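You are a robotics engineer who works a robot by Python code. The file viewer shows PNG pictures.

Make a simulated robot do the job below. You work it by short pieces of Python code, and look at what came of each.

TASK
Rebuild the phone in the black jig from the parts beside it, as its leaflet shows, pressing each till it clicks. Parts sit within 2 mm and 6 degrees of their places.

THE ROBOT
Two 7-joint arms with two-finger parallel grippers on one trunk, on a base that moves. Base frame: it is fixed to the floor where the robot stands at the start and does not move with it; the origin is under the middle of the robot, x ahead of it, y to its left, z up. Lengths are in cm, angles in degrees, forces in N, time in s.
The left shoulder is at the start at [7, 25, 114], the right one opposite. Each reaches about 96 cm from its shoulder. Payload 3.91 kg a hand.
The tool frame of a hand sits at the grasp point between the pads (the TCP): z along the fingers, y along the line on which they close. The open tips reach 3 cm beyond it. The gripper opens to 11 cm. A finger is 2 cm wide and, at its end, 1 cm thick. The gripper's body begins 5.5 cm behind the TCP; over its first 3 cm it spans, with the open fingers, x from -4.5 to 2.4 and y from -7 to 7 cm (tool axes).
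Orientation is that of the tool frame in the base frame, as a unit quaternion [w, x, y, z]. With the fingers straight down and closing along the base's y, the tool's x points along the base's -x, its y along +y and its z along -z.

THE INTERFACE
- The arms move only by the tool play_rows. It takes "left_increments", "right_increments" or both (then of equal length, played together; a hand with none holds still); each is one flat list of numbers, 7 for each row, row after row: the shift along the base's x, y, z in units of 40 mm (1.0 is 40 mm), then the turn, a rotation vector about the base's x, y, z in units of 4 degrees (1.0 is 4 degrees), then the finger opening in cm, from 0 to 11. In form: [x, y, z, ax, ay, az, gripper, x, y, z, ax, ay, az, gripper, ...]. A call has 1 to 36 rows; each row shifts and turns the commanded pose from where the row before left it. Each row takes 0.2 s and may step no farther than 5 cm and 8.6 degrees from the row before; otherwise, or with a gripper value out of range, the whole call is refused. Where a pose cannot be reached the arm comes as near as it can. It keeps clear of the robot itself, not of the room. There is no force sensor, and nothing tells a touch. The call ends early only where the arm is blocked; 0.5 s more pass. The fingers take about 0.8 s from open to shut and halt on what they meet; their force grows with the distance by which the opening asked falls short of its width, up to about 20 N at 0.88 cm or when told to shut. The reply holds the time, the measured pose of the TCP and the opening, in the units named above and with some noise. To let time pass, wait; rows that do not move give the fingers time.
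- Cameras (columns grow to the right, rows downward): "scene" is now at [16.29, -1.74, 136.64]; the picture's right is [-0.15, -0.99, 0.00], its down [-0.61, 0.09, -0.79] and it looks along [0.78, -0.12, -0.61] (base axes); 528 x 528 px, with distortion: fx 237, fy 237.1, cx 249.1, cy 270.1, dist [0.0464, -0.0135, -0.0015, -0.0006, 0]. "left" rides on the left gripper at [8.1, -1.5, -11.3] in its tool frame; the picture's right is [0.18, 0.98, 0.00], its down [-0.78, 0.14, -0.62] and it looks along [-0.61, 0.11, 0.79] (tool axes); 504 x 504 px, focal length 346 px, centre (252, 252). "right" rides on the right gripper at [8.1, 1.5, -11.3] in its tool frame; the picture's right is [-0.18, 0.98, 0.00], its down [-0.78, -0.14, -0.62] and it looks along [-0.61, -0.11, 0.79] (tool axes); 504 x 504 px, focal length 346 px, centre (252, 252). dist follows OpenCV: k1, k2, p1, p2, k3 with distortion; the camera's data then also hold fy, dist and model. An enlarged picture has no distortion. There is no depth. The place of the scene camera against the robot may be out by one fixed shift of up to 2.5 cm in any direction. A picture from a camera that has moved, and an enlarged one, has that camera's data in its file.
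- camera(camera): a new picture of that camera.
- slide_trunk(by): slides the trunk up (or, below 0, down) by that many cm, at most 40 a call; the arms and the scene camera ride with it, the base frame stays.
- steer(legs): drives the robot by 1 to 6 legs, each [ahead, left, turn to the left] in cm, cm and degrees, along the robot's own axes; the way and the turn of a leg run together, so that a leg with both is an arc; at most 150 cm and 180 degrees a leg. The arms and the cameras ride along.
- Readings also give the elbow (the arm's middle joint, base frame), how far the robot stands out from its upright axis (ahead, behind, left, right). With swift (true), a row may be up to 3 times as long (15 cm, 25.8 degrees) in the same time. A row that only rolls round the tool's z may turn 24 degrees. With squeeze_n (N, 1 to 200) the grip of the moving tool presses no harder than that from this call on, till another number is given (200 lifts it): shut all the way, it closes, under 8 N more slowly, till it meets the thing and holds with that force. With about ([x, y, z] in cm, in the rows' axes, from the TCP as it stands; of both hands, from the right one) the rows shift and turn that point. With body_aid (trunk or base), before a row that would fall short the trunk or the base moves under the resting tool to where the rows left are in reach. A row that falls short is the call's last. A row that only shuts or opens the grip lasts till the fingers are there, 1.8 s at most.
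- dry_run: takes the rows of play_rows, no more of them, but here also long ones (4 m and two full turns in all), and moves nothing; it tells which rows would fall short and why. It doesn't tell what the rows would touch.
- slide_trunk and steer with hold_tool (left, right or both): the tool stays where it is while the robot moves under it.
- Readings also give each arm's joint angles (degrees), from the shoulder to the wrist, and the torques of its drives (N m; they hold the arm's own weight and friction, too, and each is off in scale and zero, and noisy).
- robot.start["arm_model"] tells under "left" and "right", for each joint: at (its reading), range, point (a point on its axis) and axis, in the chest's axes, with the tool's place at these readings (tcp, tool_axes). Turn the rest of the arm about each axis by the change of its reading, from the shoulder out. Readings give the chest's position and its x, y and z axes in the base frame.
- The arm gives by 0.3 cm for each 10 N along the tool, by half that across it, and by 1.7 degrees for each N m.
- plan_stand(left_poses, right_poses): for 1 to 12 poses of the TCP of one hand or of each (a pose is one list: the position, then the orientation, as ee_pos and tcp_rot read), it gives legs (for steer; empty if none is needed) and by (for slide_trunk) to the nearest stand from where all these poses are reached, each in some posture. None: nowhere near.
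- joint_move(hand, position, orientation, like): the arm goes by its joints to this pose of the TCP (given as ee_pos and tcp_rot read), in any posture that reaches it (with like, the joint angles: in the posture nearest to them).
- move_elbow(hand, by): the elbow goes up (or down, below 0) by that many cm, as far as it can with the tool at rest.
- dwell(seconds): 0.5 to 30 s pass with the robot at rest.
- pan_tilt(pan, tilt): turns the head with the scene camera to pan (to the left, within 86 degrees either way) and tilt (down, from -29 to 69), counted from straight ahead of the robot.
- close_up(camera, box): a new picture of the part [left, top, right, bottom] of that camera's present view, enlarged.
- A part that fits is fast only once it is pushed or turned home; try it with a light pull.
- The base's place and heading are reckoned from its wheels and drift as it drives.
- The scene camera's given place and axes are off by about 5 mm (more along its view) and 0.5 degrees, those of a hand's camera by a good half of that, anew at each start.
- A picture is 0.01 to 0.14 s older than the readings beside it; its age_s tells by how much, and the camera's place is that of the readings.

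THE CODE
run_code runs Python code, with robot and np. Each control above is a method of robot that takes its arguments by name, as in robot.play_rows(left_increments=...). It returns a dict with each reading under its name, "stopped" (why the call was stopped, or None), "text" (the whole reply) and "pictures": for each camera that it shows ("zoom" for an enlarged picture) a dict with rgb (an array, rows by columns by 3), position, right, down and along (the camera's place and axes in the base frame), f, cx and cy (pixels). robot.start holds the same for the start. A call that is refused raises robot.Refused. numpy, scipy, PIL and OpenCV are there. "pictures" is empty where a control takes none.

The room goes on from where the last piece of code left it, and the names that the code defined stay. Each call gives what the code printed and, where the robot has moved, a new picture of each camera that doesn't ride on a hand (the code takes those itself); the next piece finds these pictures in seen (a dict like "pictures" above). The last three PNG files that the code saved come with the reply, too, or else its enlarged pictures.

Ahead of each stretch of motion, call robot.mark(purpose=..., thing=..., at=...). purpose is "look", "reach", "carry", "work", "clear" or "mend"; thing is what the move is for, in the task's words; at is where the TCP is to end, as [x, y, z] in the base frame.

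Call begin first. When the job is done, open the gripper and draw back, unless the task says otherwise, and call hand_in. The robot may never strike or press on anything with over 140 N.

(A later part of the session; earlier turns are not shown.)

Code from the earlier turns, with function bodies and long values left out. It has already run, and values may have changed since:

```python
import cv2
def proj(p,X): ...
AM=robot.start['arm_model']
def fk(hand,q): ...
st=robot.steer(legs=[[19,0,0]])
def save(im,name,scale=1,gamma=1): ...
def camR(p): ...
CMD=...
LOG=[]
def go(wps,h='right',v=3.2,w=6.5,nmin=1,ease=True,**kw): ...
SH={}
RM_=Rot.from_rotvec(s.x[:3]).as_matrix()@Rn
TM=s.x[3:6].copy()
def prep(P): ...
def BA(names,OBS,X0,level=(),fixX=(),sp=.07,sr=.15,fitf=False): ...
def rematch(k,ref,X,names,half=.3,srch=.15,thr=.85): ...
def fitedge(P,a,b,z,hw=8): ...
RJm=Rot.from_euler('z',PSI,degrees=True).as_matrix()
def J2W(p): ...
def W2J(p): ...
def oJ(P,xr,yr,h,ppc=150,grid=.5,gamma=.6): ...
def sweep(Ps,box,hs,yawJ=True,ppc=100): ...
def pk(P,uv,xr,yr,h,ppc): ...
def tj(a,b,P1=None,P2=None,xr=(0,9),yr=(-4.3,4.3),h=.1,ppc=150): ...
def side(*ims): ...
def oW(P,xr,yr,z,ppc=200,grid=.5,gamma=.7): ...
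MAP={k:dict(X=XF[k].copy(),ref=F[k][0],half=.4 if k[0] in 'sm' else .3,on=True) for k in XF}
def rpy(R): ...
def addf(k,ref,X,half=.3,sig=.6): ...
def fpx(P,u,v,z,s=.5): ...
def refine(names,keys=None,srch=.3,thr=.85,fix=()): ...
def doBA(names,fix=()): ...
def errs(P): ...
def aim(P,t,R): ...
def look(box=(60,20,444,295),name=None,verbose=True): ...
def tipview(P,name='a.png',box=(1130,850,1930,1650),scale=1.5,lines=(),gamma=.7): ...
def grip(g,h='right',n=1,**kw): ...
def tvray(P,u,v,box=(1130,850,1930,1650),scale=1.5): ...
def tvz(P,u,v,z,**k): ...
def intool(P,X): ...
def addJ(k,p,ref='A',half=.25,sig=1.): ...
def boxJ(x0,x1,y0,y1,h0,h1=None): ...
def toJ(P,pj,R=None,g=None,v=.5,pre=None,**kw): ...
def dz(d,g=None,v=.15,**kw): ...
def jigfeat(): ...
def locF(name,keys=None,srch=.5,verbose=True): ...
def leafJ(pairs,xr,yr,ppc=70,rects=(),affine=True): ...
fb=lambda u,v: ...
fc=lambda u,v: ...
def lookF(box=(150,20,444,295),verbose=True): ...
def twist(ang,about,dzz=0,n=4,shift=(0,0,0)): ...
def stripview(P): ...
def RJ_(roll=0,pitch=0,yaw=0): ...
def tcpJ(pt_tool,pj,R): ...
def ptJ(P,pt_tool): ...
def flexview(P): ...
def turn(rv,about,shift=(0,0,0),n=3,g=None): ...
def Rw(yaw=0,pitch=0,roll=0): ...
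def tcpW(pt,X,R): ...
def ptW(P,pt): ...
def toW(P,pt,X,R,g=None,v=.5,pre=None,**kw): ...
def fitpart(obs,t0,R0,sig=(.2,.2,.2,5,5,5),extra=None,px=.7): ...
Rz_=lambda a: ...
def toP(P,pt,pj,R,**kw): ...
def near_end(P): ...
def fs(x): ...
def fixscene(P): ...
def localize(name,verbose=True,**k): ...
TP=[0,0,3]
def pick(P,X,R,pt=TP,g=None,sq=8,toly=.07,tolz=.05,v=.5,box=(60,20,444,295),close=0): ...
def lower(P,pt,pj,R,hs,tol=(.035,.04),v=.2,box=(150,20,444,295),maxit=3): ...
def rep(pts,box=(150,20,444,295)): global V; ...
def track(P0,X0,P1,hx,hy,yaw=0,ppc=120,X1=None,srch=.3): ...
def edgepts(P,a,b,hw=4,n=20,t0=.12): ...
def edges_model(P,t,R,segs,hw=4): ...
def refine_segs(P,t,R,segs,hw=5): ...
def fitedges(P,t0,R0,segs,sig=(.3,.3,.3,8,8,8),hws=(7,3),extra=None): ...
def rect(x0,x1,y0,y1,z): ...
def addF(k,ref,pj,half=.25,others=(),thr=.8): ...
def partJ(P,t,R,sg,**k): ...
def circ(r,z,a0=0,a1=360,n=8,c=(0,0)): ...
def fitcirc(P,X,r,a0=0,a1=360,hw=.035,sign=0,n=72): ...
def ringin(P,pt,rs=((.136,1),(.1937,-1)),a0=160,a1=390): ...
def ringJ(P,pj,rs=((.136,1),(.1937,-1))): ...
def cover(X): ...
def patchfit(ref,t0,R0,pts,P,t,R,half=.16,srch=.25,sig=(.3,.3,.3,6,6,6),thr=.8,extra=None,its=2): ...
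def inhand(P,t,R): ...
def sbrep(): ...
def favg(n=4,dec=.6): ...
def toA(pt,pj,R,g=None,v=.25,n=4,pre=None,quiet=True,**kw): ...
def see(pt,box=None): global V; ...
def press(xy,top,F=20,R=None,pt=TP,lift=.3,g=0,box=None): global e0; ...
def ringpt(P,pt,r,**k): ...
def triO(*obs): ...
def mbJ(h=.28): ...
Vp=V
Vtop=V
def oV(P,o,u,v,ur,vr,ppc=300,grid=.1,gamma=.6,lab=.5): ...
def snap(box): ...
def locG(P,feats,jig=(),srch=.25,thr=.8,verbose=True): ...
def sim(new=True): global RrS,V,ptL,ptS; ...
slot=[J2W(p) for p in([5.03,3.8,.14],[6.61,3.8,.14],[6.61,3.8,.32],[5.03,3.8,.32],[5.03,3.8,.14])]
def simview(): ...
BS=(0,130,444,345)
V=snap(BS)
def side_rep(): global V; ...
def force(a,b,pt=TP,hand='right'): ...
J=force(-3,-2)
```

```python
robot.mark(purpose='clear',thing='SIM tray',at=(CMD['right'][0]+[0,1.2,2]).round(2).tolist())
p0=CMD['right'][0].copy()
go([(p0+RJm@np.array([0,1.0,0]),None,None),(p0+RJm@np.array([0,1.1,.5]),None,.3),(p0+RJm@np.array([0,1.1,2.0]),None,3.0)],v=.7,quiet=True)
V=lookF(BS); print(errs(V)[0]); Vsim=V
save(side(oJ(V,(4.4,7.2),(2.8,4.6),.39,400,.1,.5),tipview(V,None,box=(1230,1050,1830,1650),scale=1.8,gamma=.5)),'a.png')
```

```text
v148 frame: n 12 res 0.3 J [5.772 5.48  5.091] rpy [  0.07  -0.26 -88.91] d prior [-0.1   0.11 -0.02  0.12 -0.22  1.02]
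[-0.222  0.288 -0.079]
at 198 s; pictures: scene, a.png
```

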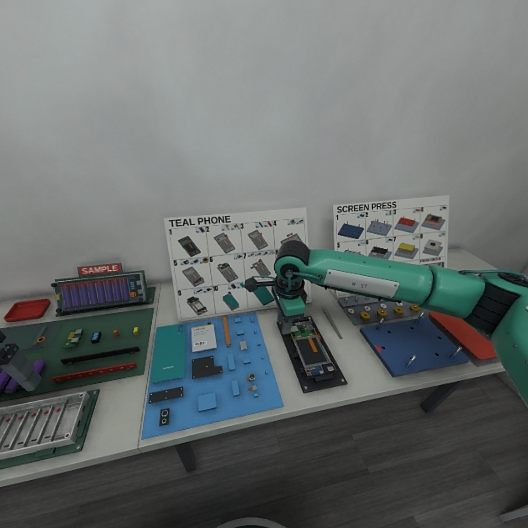

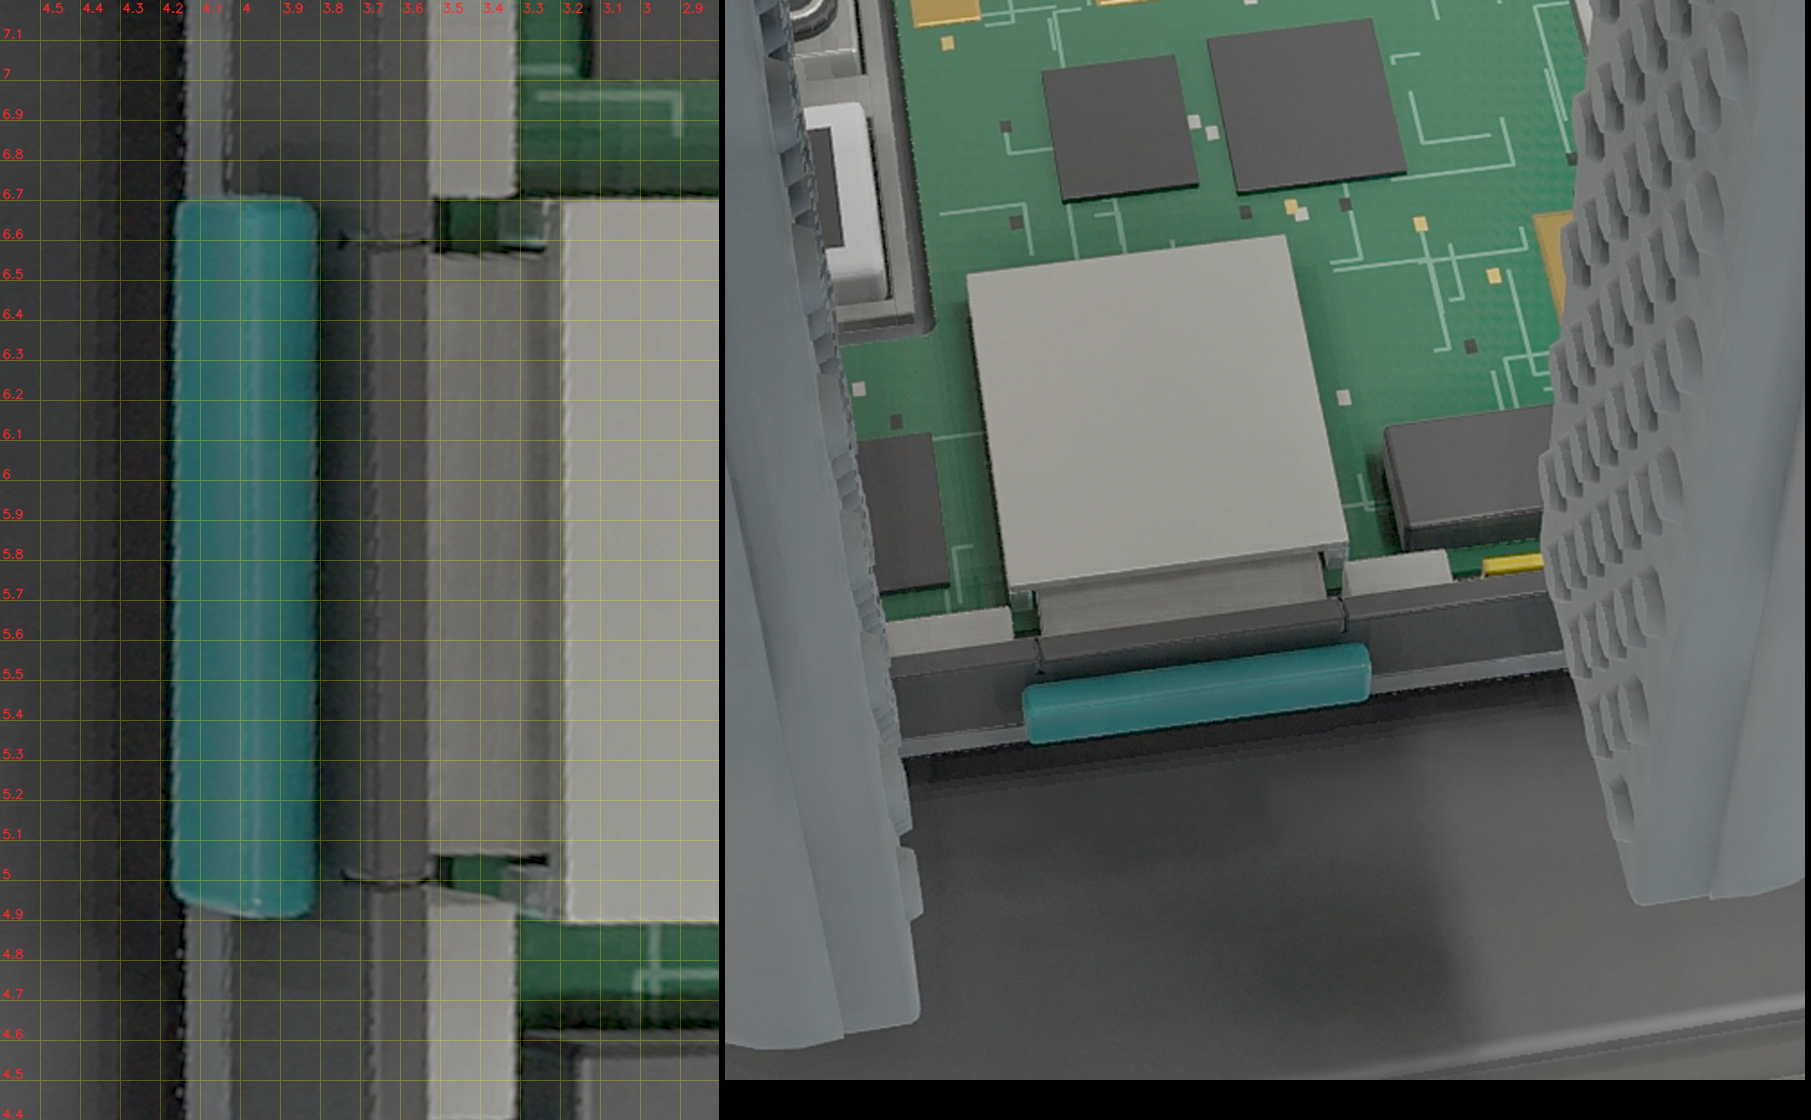

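```python
c=np.array([60.9,-6.1,80.6]); cv_=cover(c); print(cv_[:16])
ims=[]
for n in('v113','v134','v27','v80','v135','C'):
    P=SH[n]; uv=proj(P,c); H,W=P['rgb'].shape[:2]
    if 150<uv[0]<W-150 and 130<uv[1]<H-130:
        im=P['rgb'][int(uv[1])-130:int(uv[1])+130,int(uv[0])-150:int(uv[0])+150][::-1,::-1]; ims.append(cv2.resize((255*(im/255.)**.7).astype(np.uint8),None,fx=2,fy=2,interpolation=cv2.INTER_CUBIC)); print(n,P['position'])
while len(ims)%3: ims.append(ims[-1]*0)
save(np.vstack([side(*ims[i:i+3]) for i in range(0,len(ims),3)]),'a.png')
save(side(oW(SH['v113'],(59.8,64.2),(-7.4,-4.2),80.63,220,.25),oW(SH['v134'],(59.8,64.2),(-7.4,-4.2),80.63,220,.25)),'b.png')
for h in('left','right'): print(h,AM[h]['range'])
print(TM,RM_)
```

```text
[('v81', 15.7), ('v82', 15.8), ('v114', 16.3), ('v115', 16.4), ('v1', 16.5), ('v2', 16.5), ('v80', 16.8), ('v113', 17.5), ('C', 17.6), ('v27', 17.6), ('v28', 17.6), ('v26', 18.3), ('v135', 20.1), ('v136', 20.2), ('v134', 21.1), ('v122', 26.6)]
v113 [56.103 -9.18  97.112]
v134 [68.445  4.846 97.016]
v27 [48.372 -2.159 92.376]
v135 [68.469  4.803 95.744]
C [58.85  -0.283 97.133]
left [[-66.0, 170.0], [-23.0, 147.0], [-147.0, 147.0], [2.0, 144.0], [-164.0, 164.0], [-115.0, 115.0], [-172.0, 172.0]]
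right [[-66.0, 170.0], [-23.0, 147.0], [-147.0, 147.0], [2.0, 144.0], [-164.0, 164.0], [-115.0, 115.0], [-172.0, 172.0]]
[  8.482   1.336 -11.778] [[-0.175 -0.775 -0.607]
 [ 0.984 -0.135 -0.112]
 [ 0.004 -0.617  0.787]]
at 198 s; pictures: a.png, b.png
```

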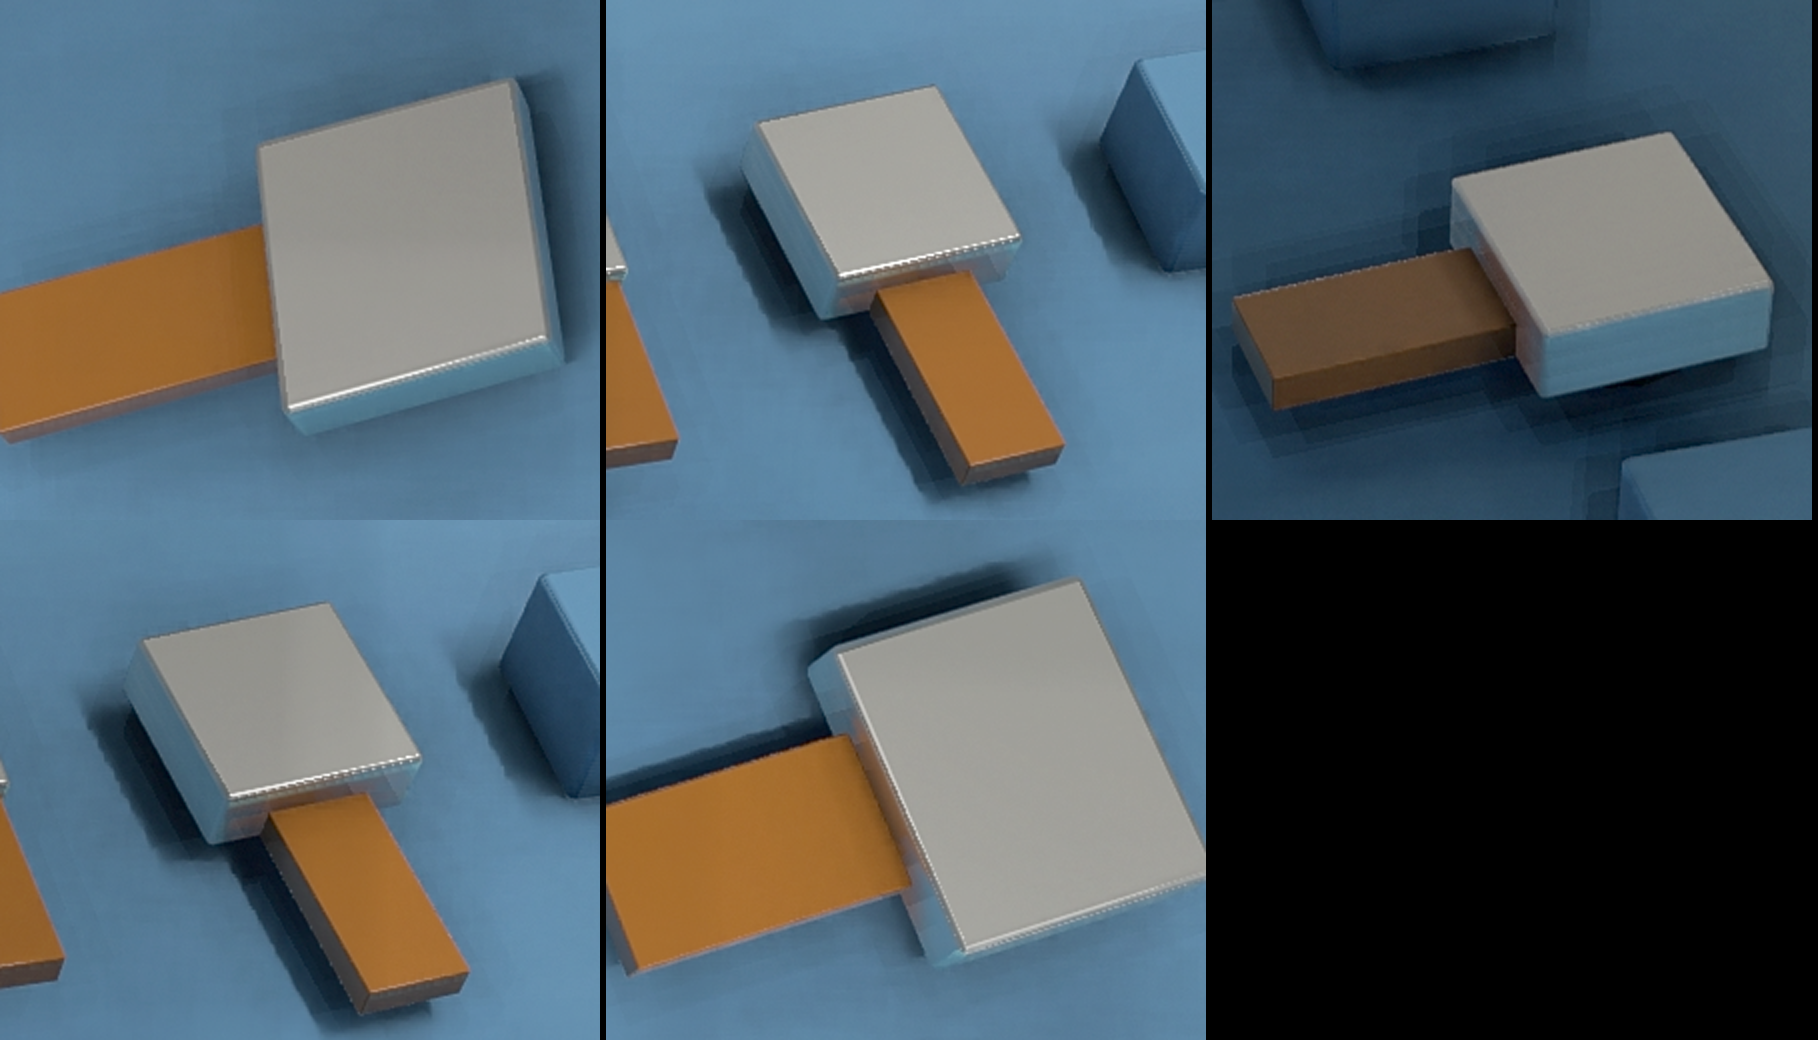

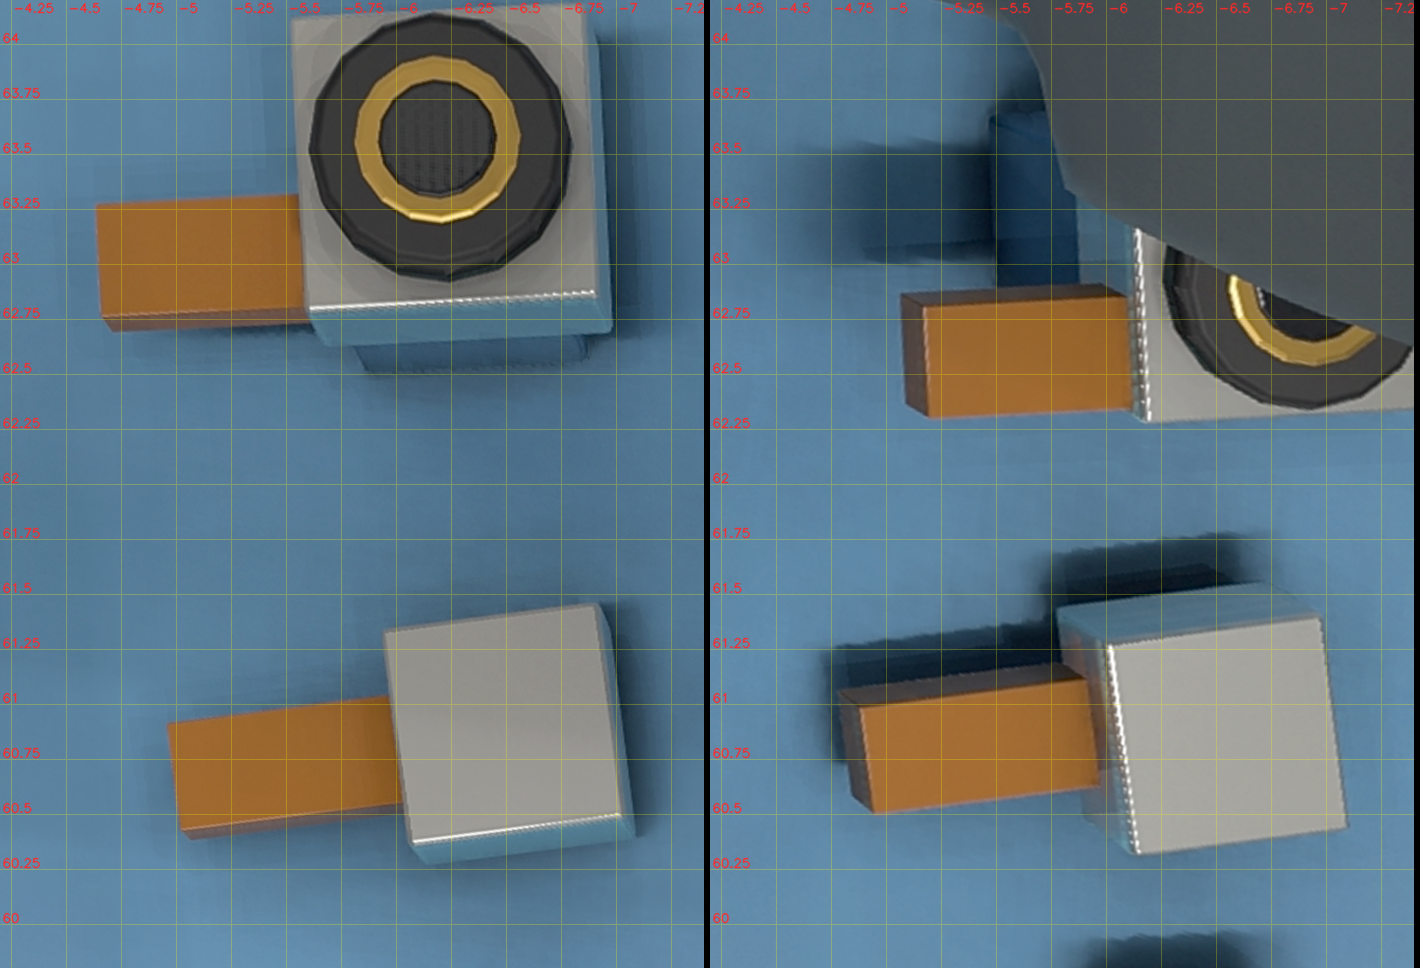

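```python
for k in('uw','uw2','cin'): MAP[k]['on']=False
tq=np.array([63.2,-6.33,81.29]); Rg=Rw(-87.2)
robot.mark(purpose='reach',thing='main camera',at=tcpW(TP,tq,Rg).round(2).tolist())
pe=tcpW(TP,tq+[0,0,1.3],Rg)-np.array([-.12,.11,-.1])
go([(pe+[1.5,-1.5,1.2],Rg,2.2),(pe,Rg,2.2)],quiet=True)
V=look((20,20,484,300)); print(ptW(V,TP)); Vq=V
save(side(oW(V,(62,64.4),(-7.4,-4.4),81.29,260,.25),oW(SH['v113'],(62,64.4),(-7.4,-4.4),81.29,260,.25)),'a.png')
tipview(V,'b.png',scale=1.2)
```

```text
v149 n 4 res med 0.4 {} d prior [ 0.01 -0.04  0.   -0.01 -0.1   0.  ] 
  T [63.154 -6.328 85.694] rpy [ -0.04  -0.25 -87.04] | T-cmd [-0.166  0.112  0.004] [-0.25  0.03  0.15]
[63.152 -6.341 82.694]
at 200 s; pictures: scene, a.png, b.png
```

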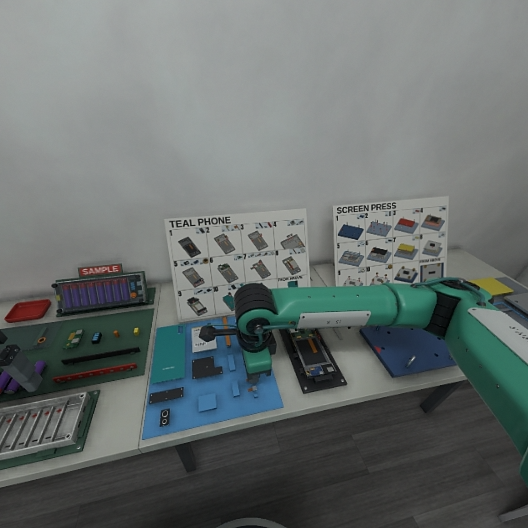

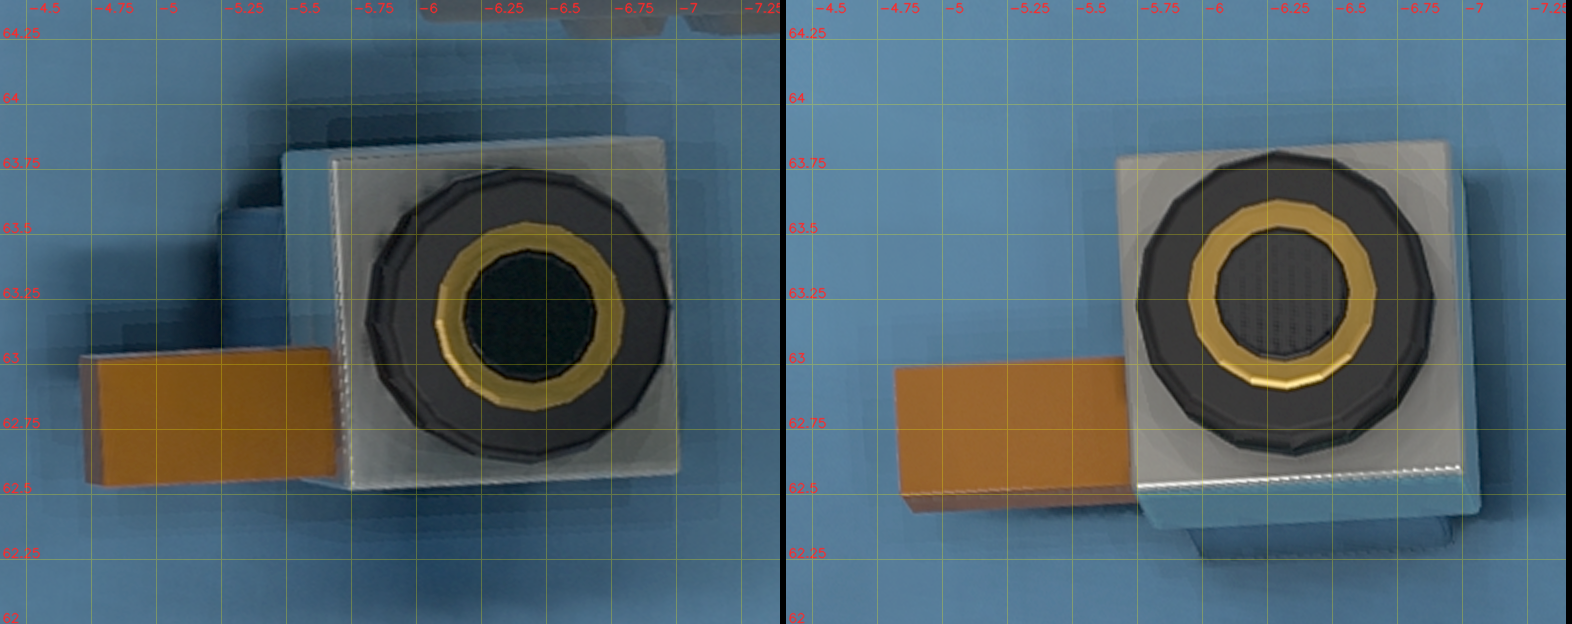

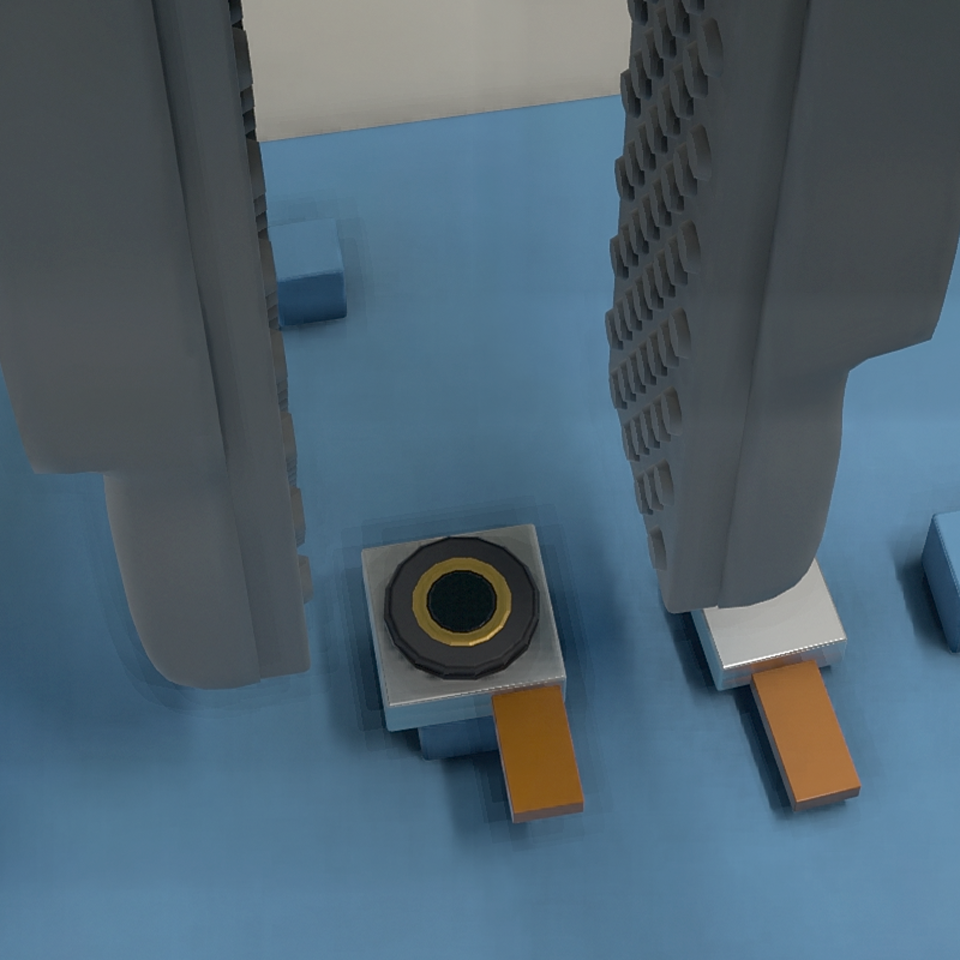

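```python
tq=np.array([63.195,-6.335,81.29]); Rq=Rz_(2.8)
e,Re=errs(V); e=.55*e+.45*np.array([-.12,.11,-.07])
go([(tcpW(TP,tq+[0,0,-.02],Rg)-e,Re.T@Rg,2.1)],v=.45,quiet=True); V0=look((20,20,484,300)); d=ptW(V0,TP)-tq; print(d)
Xr,rq1,_=fitcirc(V0,[63.195,-6.335,81.45],.255,sign=1); print(Xr,rq1,_); Xr2,rq2,_=fitcirc(V0,[63.195,-6.335,81.45],.355,sign=-1); print(Xr2,rq2,_)
sgq=refine_segs(V0,tq,Rq,[((-.6,-.65,0),(.6,-.65,0)),((-.63,.8,-.03),(-.63,1.5,-.03)),((-.6,1.6,-.03),(-.2,1.6,-.03)),((-.15,.8,-.03),(-.15,1.5,-.03)),((0,.64,0),(.55,.64,0))],hw=3); print(np.round(sgq,3).tolist())
save(side(oJ(Vp,(4.6,8.3),(-3.8,-.6),.125,220,.25,.5),oJ(Vtop,(4.6,8.3),(-3.8,-.6),.125,220,.25,.5)),'a.png')
if abs(d[0])<.08 and -.08<d[2]<.02:
    MAP['mcam']['on']=False
    grip(0,squeeze_n=15); V1=snap((150,20,444,295))
    save(side(tipview(V0,None,scale=1),tipview(V1,None,scale=1)),'b.png')
```

```text
v150 n 2 res med 0.0 {} d prior [-0.04 -0.07  0.03 -0.01  0.01 -0.  ] 
  T [63.181 -6.312 84.2  ] rpy [ -0.18  -0.09 -87.39] | T-cmd [-0.159  0.134 -0.1  ] [-0.34  0.21 -0.03]
[-0.023  0.018 -0.09 ]
[63.187 -6.355 81.45 ] 0.25507521093484775 0.0016297868679497826
[63.187 -6.354 81.45 ] 0.3564502650083049 0.0018571910146234771
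[[[-0.6, -0.646, 0.0], [0.6, -0.648, 0.0]], [[-0.608, 0.8, -0.03], [-0.606, 1.5, -0.03]], [[-0.6, 1.628, -0.03], [-0.2, 1.627, -0.03]], [[-0.123, 0.8, -0.03], [-0.124, 1.5, -0.03]], [[0.0, 0.61, 0.0], [0.55, 0.616, 0.0]]]
at 202 s; pictures: scene, a.png
```

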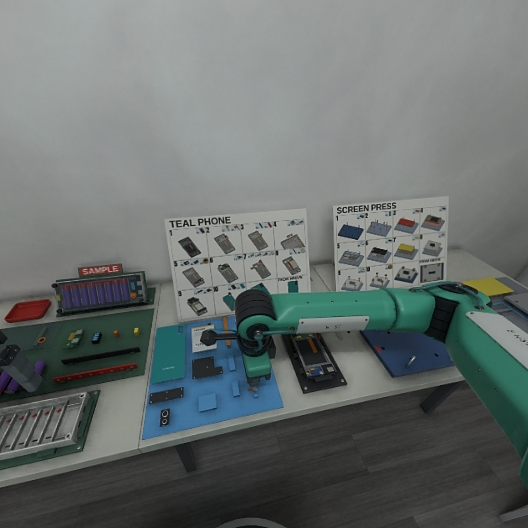

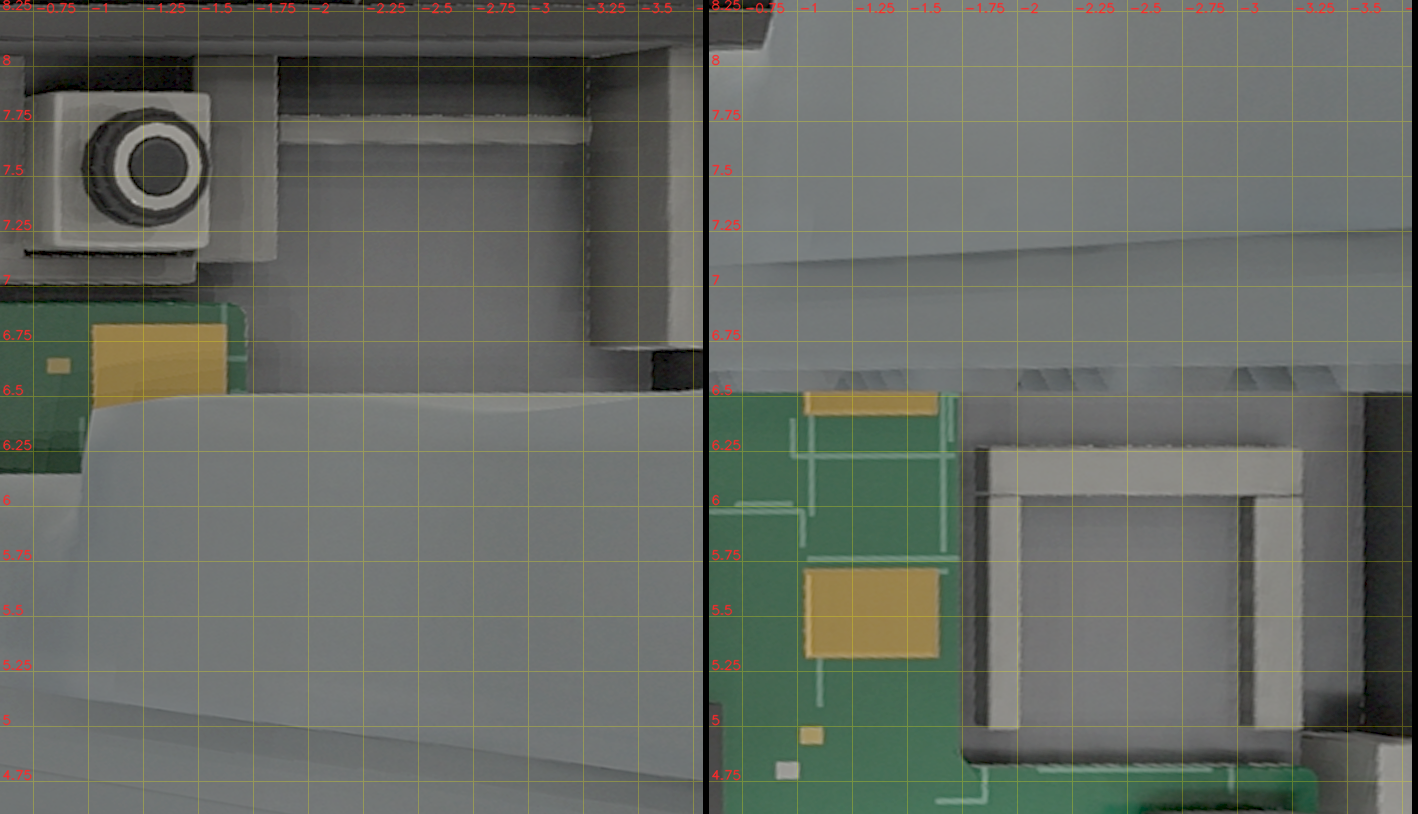

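```python
pq0,Rq0=inhand(V0,tq+[-.008,-.01,0],Rq)
MAP['mcam']['on']=False
dz(.05,quiet=True); grip(0,squeeze_n=15); V1=snap((150,20,444,295))
tt,Rr_=V1['T']
for r,sgn in((rq1,1),(rq2,-1)): ringpt(V1,pq0+[0,0,-.16+.03],r,sign=sgn,hw=.06)
save(side(tipview(V0,None,scale=1),tipview(V1,None,scale=1)),'b.png')
```

```text
in hand [-0.029  0.014  2.91 ] [ 0.09 -0.18 90.19]
right t 203.1 cmd [63.34  -6.446 84.35 ] err [-0.17   0.096 -0.06 ] rot [-0.5   0.27 -0.05] w 1.26
ring [0.006 0.016 2.779] [0.537 0.099 1.868] 0.0267
ring [-0.036  0.001  2.78 ] [-0.306 -0.042  3.241] 0.0307
at 203 s; pictures: scene, b.png
```

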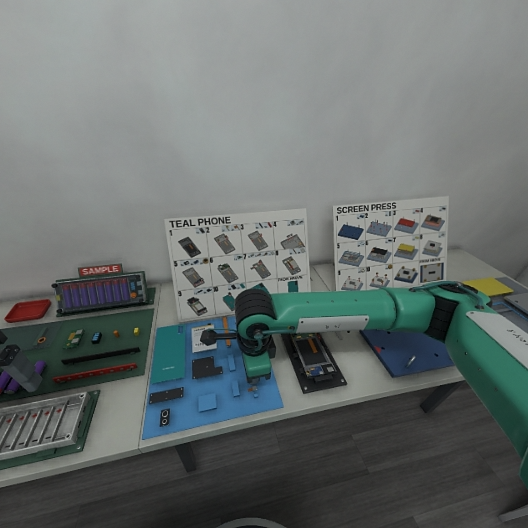

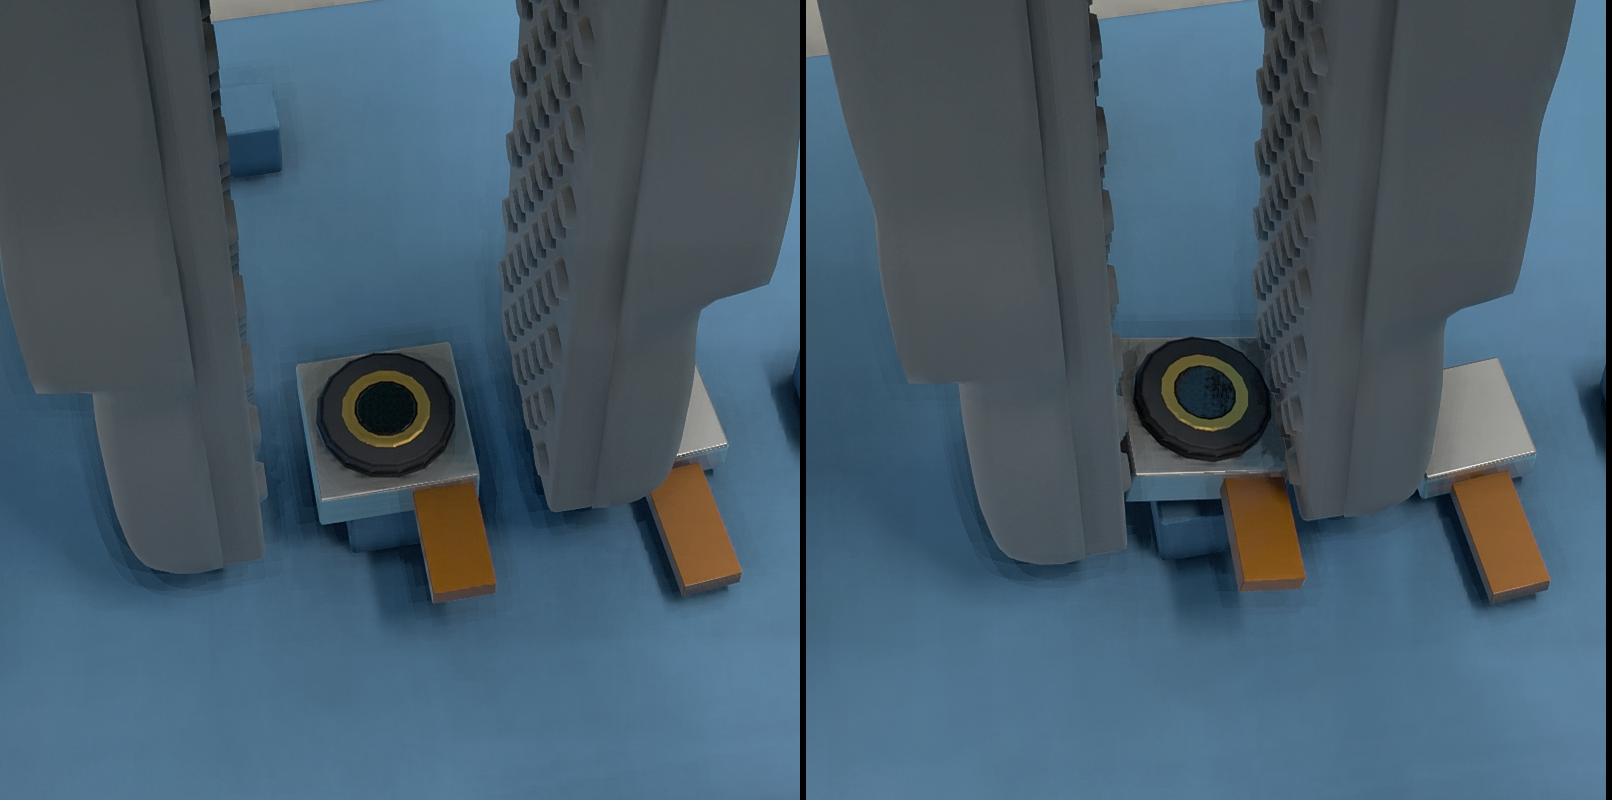

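```python
robot.mark(purpose='mend',thing='main camera',at=CMD['right'][0].round(2).tolist())
grip(1.8,squeeze_n=6,quiet=True); V0=snap((150,20,444,295)); tt,Rr_=V0['T']
try:
    t1,R1=fitedges(V0,tt+Rr_@(pq0+[0,0,.05]),Rr_@Rq0,sgq,hws=(14,6,3)); inhand(V0,t1,R1)
except Exception as e: print(e)
print(st['right_width'])
tipview(V0,'a.png',scale=1.3,lines=[([t1+R1@a,t1+R1@b],(255,0,0)) for a,b in sgq])
```

```text
edges d [ 0.059  0.508  0.74   4.869  2.58  -1.418] sd [0.004 0.011 0.019 0.151 0.247 0.126] res 0.35
in hand [0.479 0.092 2.222] [ 5.06  2.21 88.86]
1.86
at 204 s; pictures: scene, a.png
```

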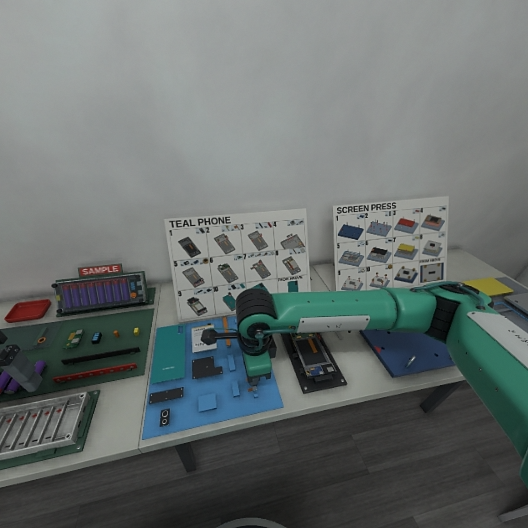

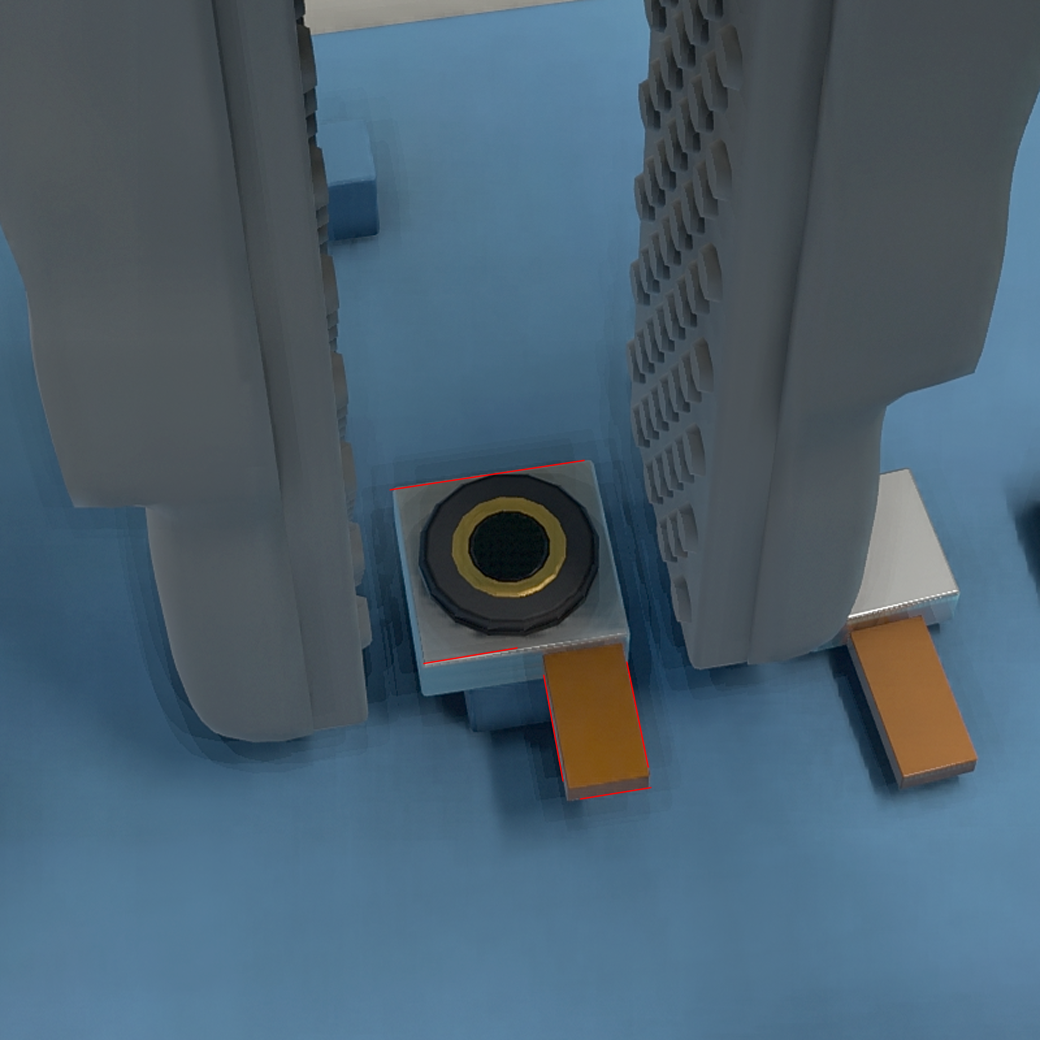

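```python
pl=pq0+[0.05,0,-.16+.08]
for r,sgn in((rq1,1),(rq2,-1)): pl_=ringpt(V0,pl,r,sign=sgn,hw=.05)
grip(0,squeeze_n=5); V1=snap((150,20,444,295))
for r,sgn in((rq1,1),(rq2,-1)): pl_=ringpt(V1,pl,r,sign=sgn,hw=.05)
save(side(tipview(V0,None,scale=1),tipview(V1,None,scale=1)),'b.png')
```

```text
ring [ 0.031 -0.02   2.83 ] [ 0.021 -0.022  2.848] 0.0014
ring [ 0.032 -0.02   2.83 ] [ 0.009 -0.024  2.87 ] 0.002
right t 204.5 cmd [63.34  -6.446 84.35 ] err [-0.18   0.056 -0.22 ] rot [-0.17 -0.05 -0.05] w 1.28
ring [-0.007 -0.007  2.829] [ 0.008 -0.004  2.803] 0.0012
ring [-0.007 -0.007  2.829] [-0.008 -0.007  2.832] 0.0019
at 205 s; pictures: scene, b.png
```

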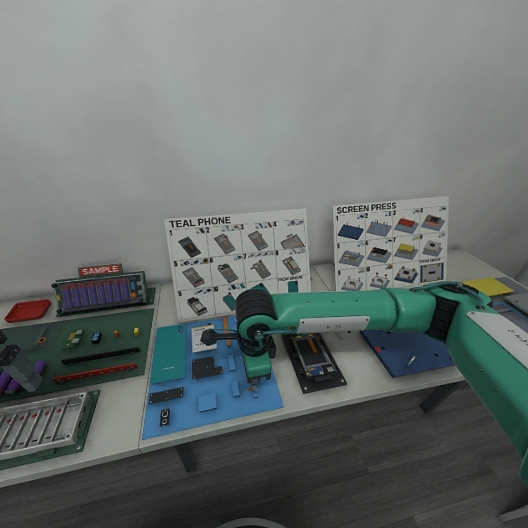

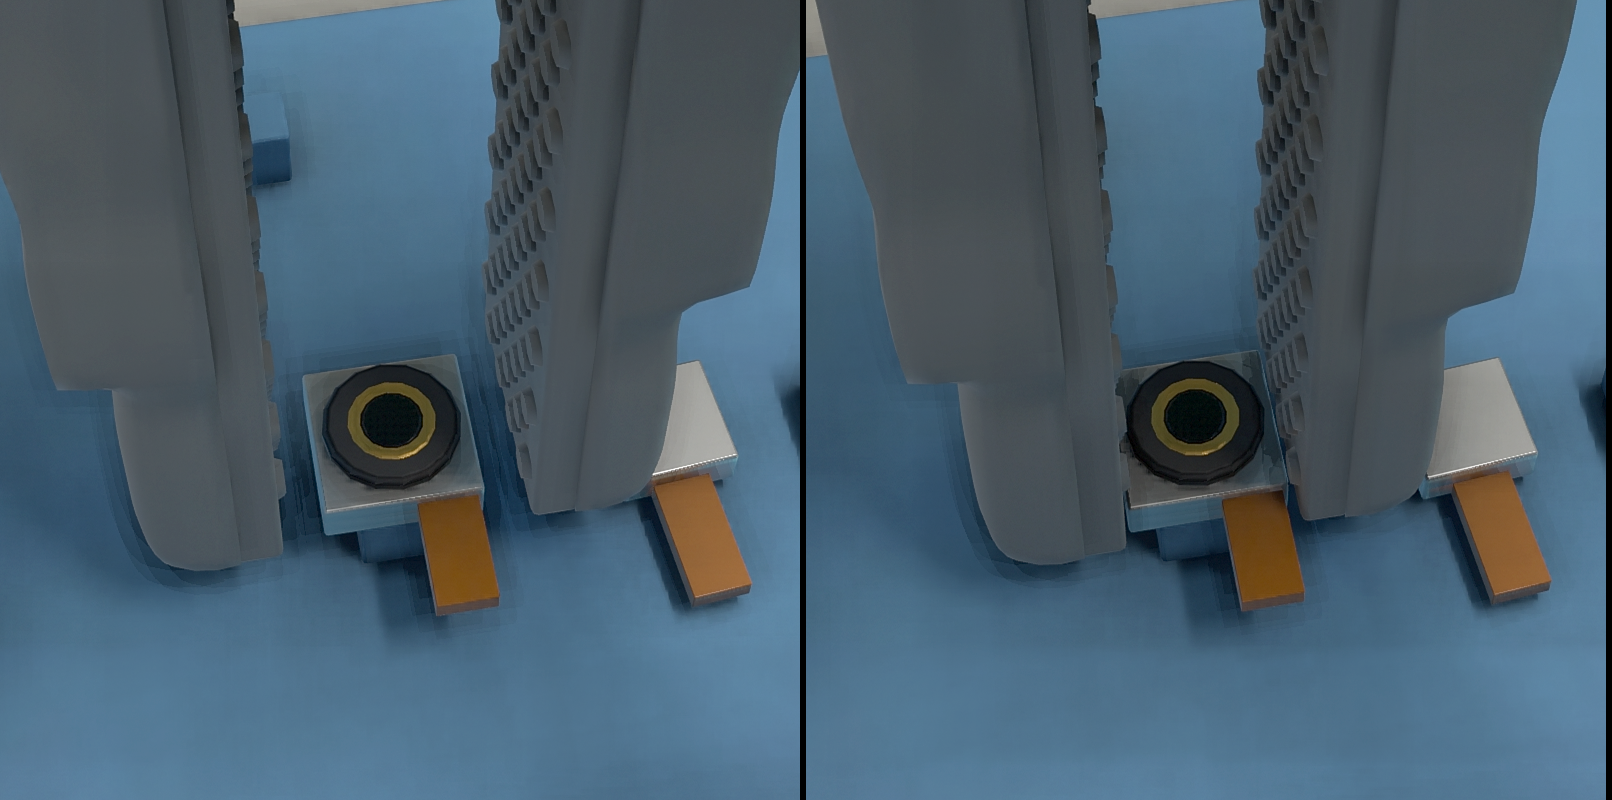

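```python
ptq=np.array([0.0,-.006,2.82]); Rt=RJ_(yaw=-90)
robot.mark(purpose='carry',thing='main camera',at=J2W(tcpJ(ptq,[6.96,-2.58,.88],Rt)).round(2).tolist())
e=np.array([-.1,.25,-.06]); Rc_=Rz_(-1.)@Rt
p0=CMD['right'][0].copy()
pe=J2W(tcpJ(ptq,[6.96,-2.58,1.5],Rt))-e
go([(p0+[0,0,1.5],None,None),(p0+[1.5,-2.2,3],None,None),(pe+[-1,1.5,1.2],Rc_,None),(pe,Rc_,None)],quiet=True)
q=see(ptq,(20,20,444,295))
for r,sgn in((rq1,1),(rq2,-1)): ringpt(V,ptq,r,sign=sgn,hw=.04)
tipview(V,'a.png',box=(1030,750,2030,1650),scale=1.3,lines=[(boxJ(6.31,7.61,-3.23,-1.93,0.125),(255,0,0))])
```

```text
t 206.9 [ 7.107 -2.673  1.507] [  0.21  -0.32 -90.25] e [ 0.041  0.18  -0.053]
ring [-0.002 -0.006  2.82 ] [ 0.018 -0.003  2.786] 0.0013
ring [-0.    -0.006  2.82 ] [ 0.015 -0.004  2.793] 0.002
at 207 s; pictures: scene, a.png
```

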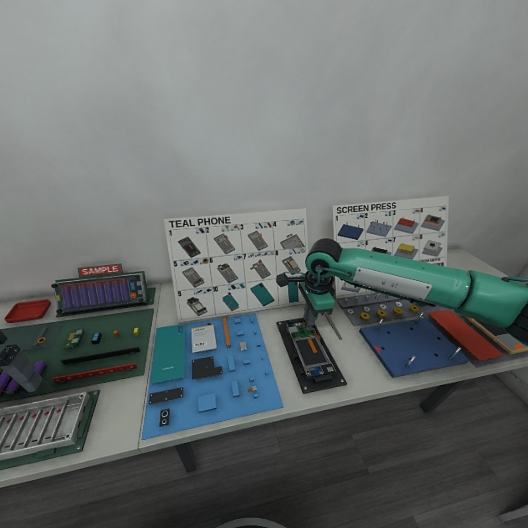

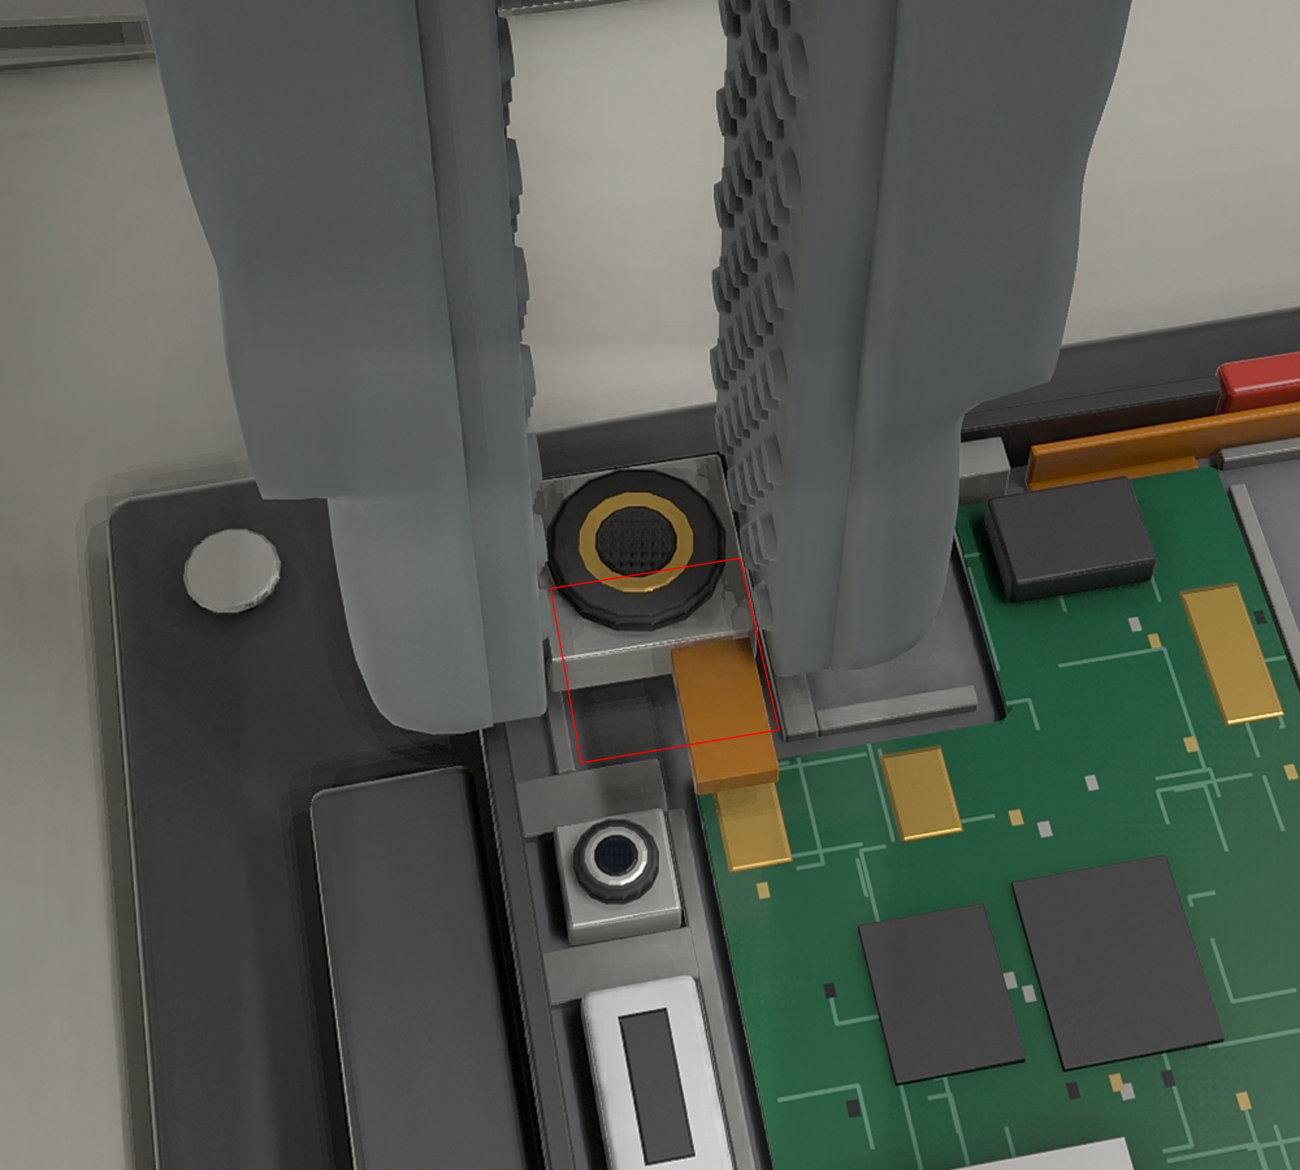

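```python
ptq=np.array([0.01,-.004,2.80]); BZ=(20,20,444,295)
def setdown(pt,pj,R,g,tol=(.035,.035),box=None,sq=6,bias=None,hmax=.07):
    toA(pt,pj,R,v=.3); q=see(pt,box)
    for it in range(2):
        d=np.array(pj)-q
        if abs(d[0])<tol[0] and abs(d[1])<tol[1] and d[2]>-hmax: break
        go([(CMD['right'][0]+RJm@(d*[.8,.8,.7]+[0,0,.01]),None,None)],quiet=True); q=see(pt,box)
    d=np.array(pj)-q
    if abs(d[0])<tol[0] and abs(d[1])<tol[1] and d[2]>-hmax-.02: grip(g,squeeze_n=sq,quiet=True); see(TP,box); return True
    return False
ok=setdown(ptq,[6.96,-2.58,.93],Rt,1.8,box=BZ); print(ok)
if ok: ringJ(V,[6.96,-2.58,.68],((rq1,1),(rq2,-1)))
tipview(V,'a.png',box=(1030,750,2030,1650),scale=1.3,lines=[(boxJ(6.31,7.61,-3.23,-1.93,0.125),(255,0,0))])
```

```text
t 207.9 [ 6.851 -2.554  0.966] [  0.26   0.06 -89.75] e [-0.082  0.197 -0.017]
t 208.3 [ 6.862 -2.564  0.933] [  0.28   0.02 -89.73] e [-0.159  0.205 -0.035]
t 208.9 [ 7.075 -2.578  0.94 ] [  0.25   0.05 -89.76] e [-0.024  0.209 -0.036]
False
at 209 s; pictures: scene, a.png
```

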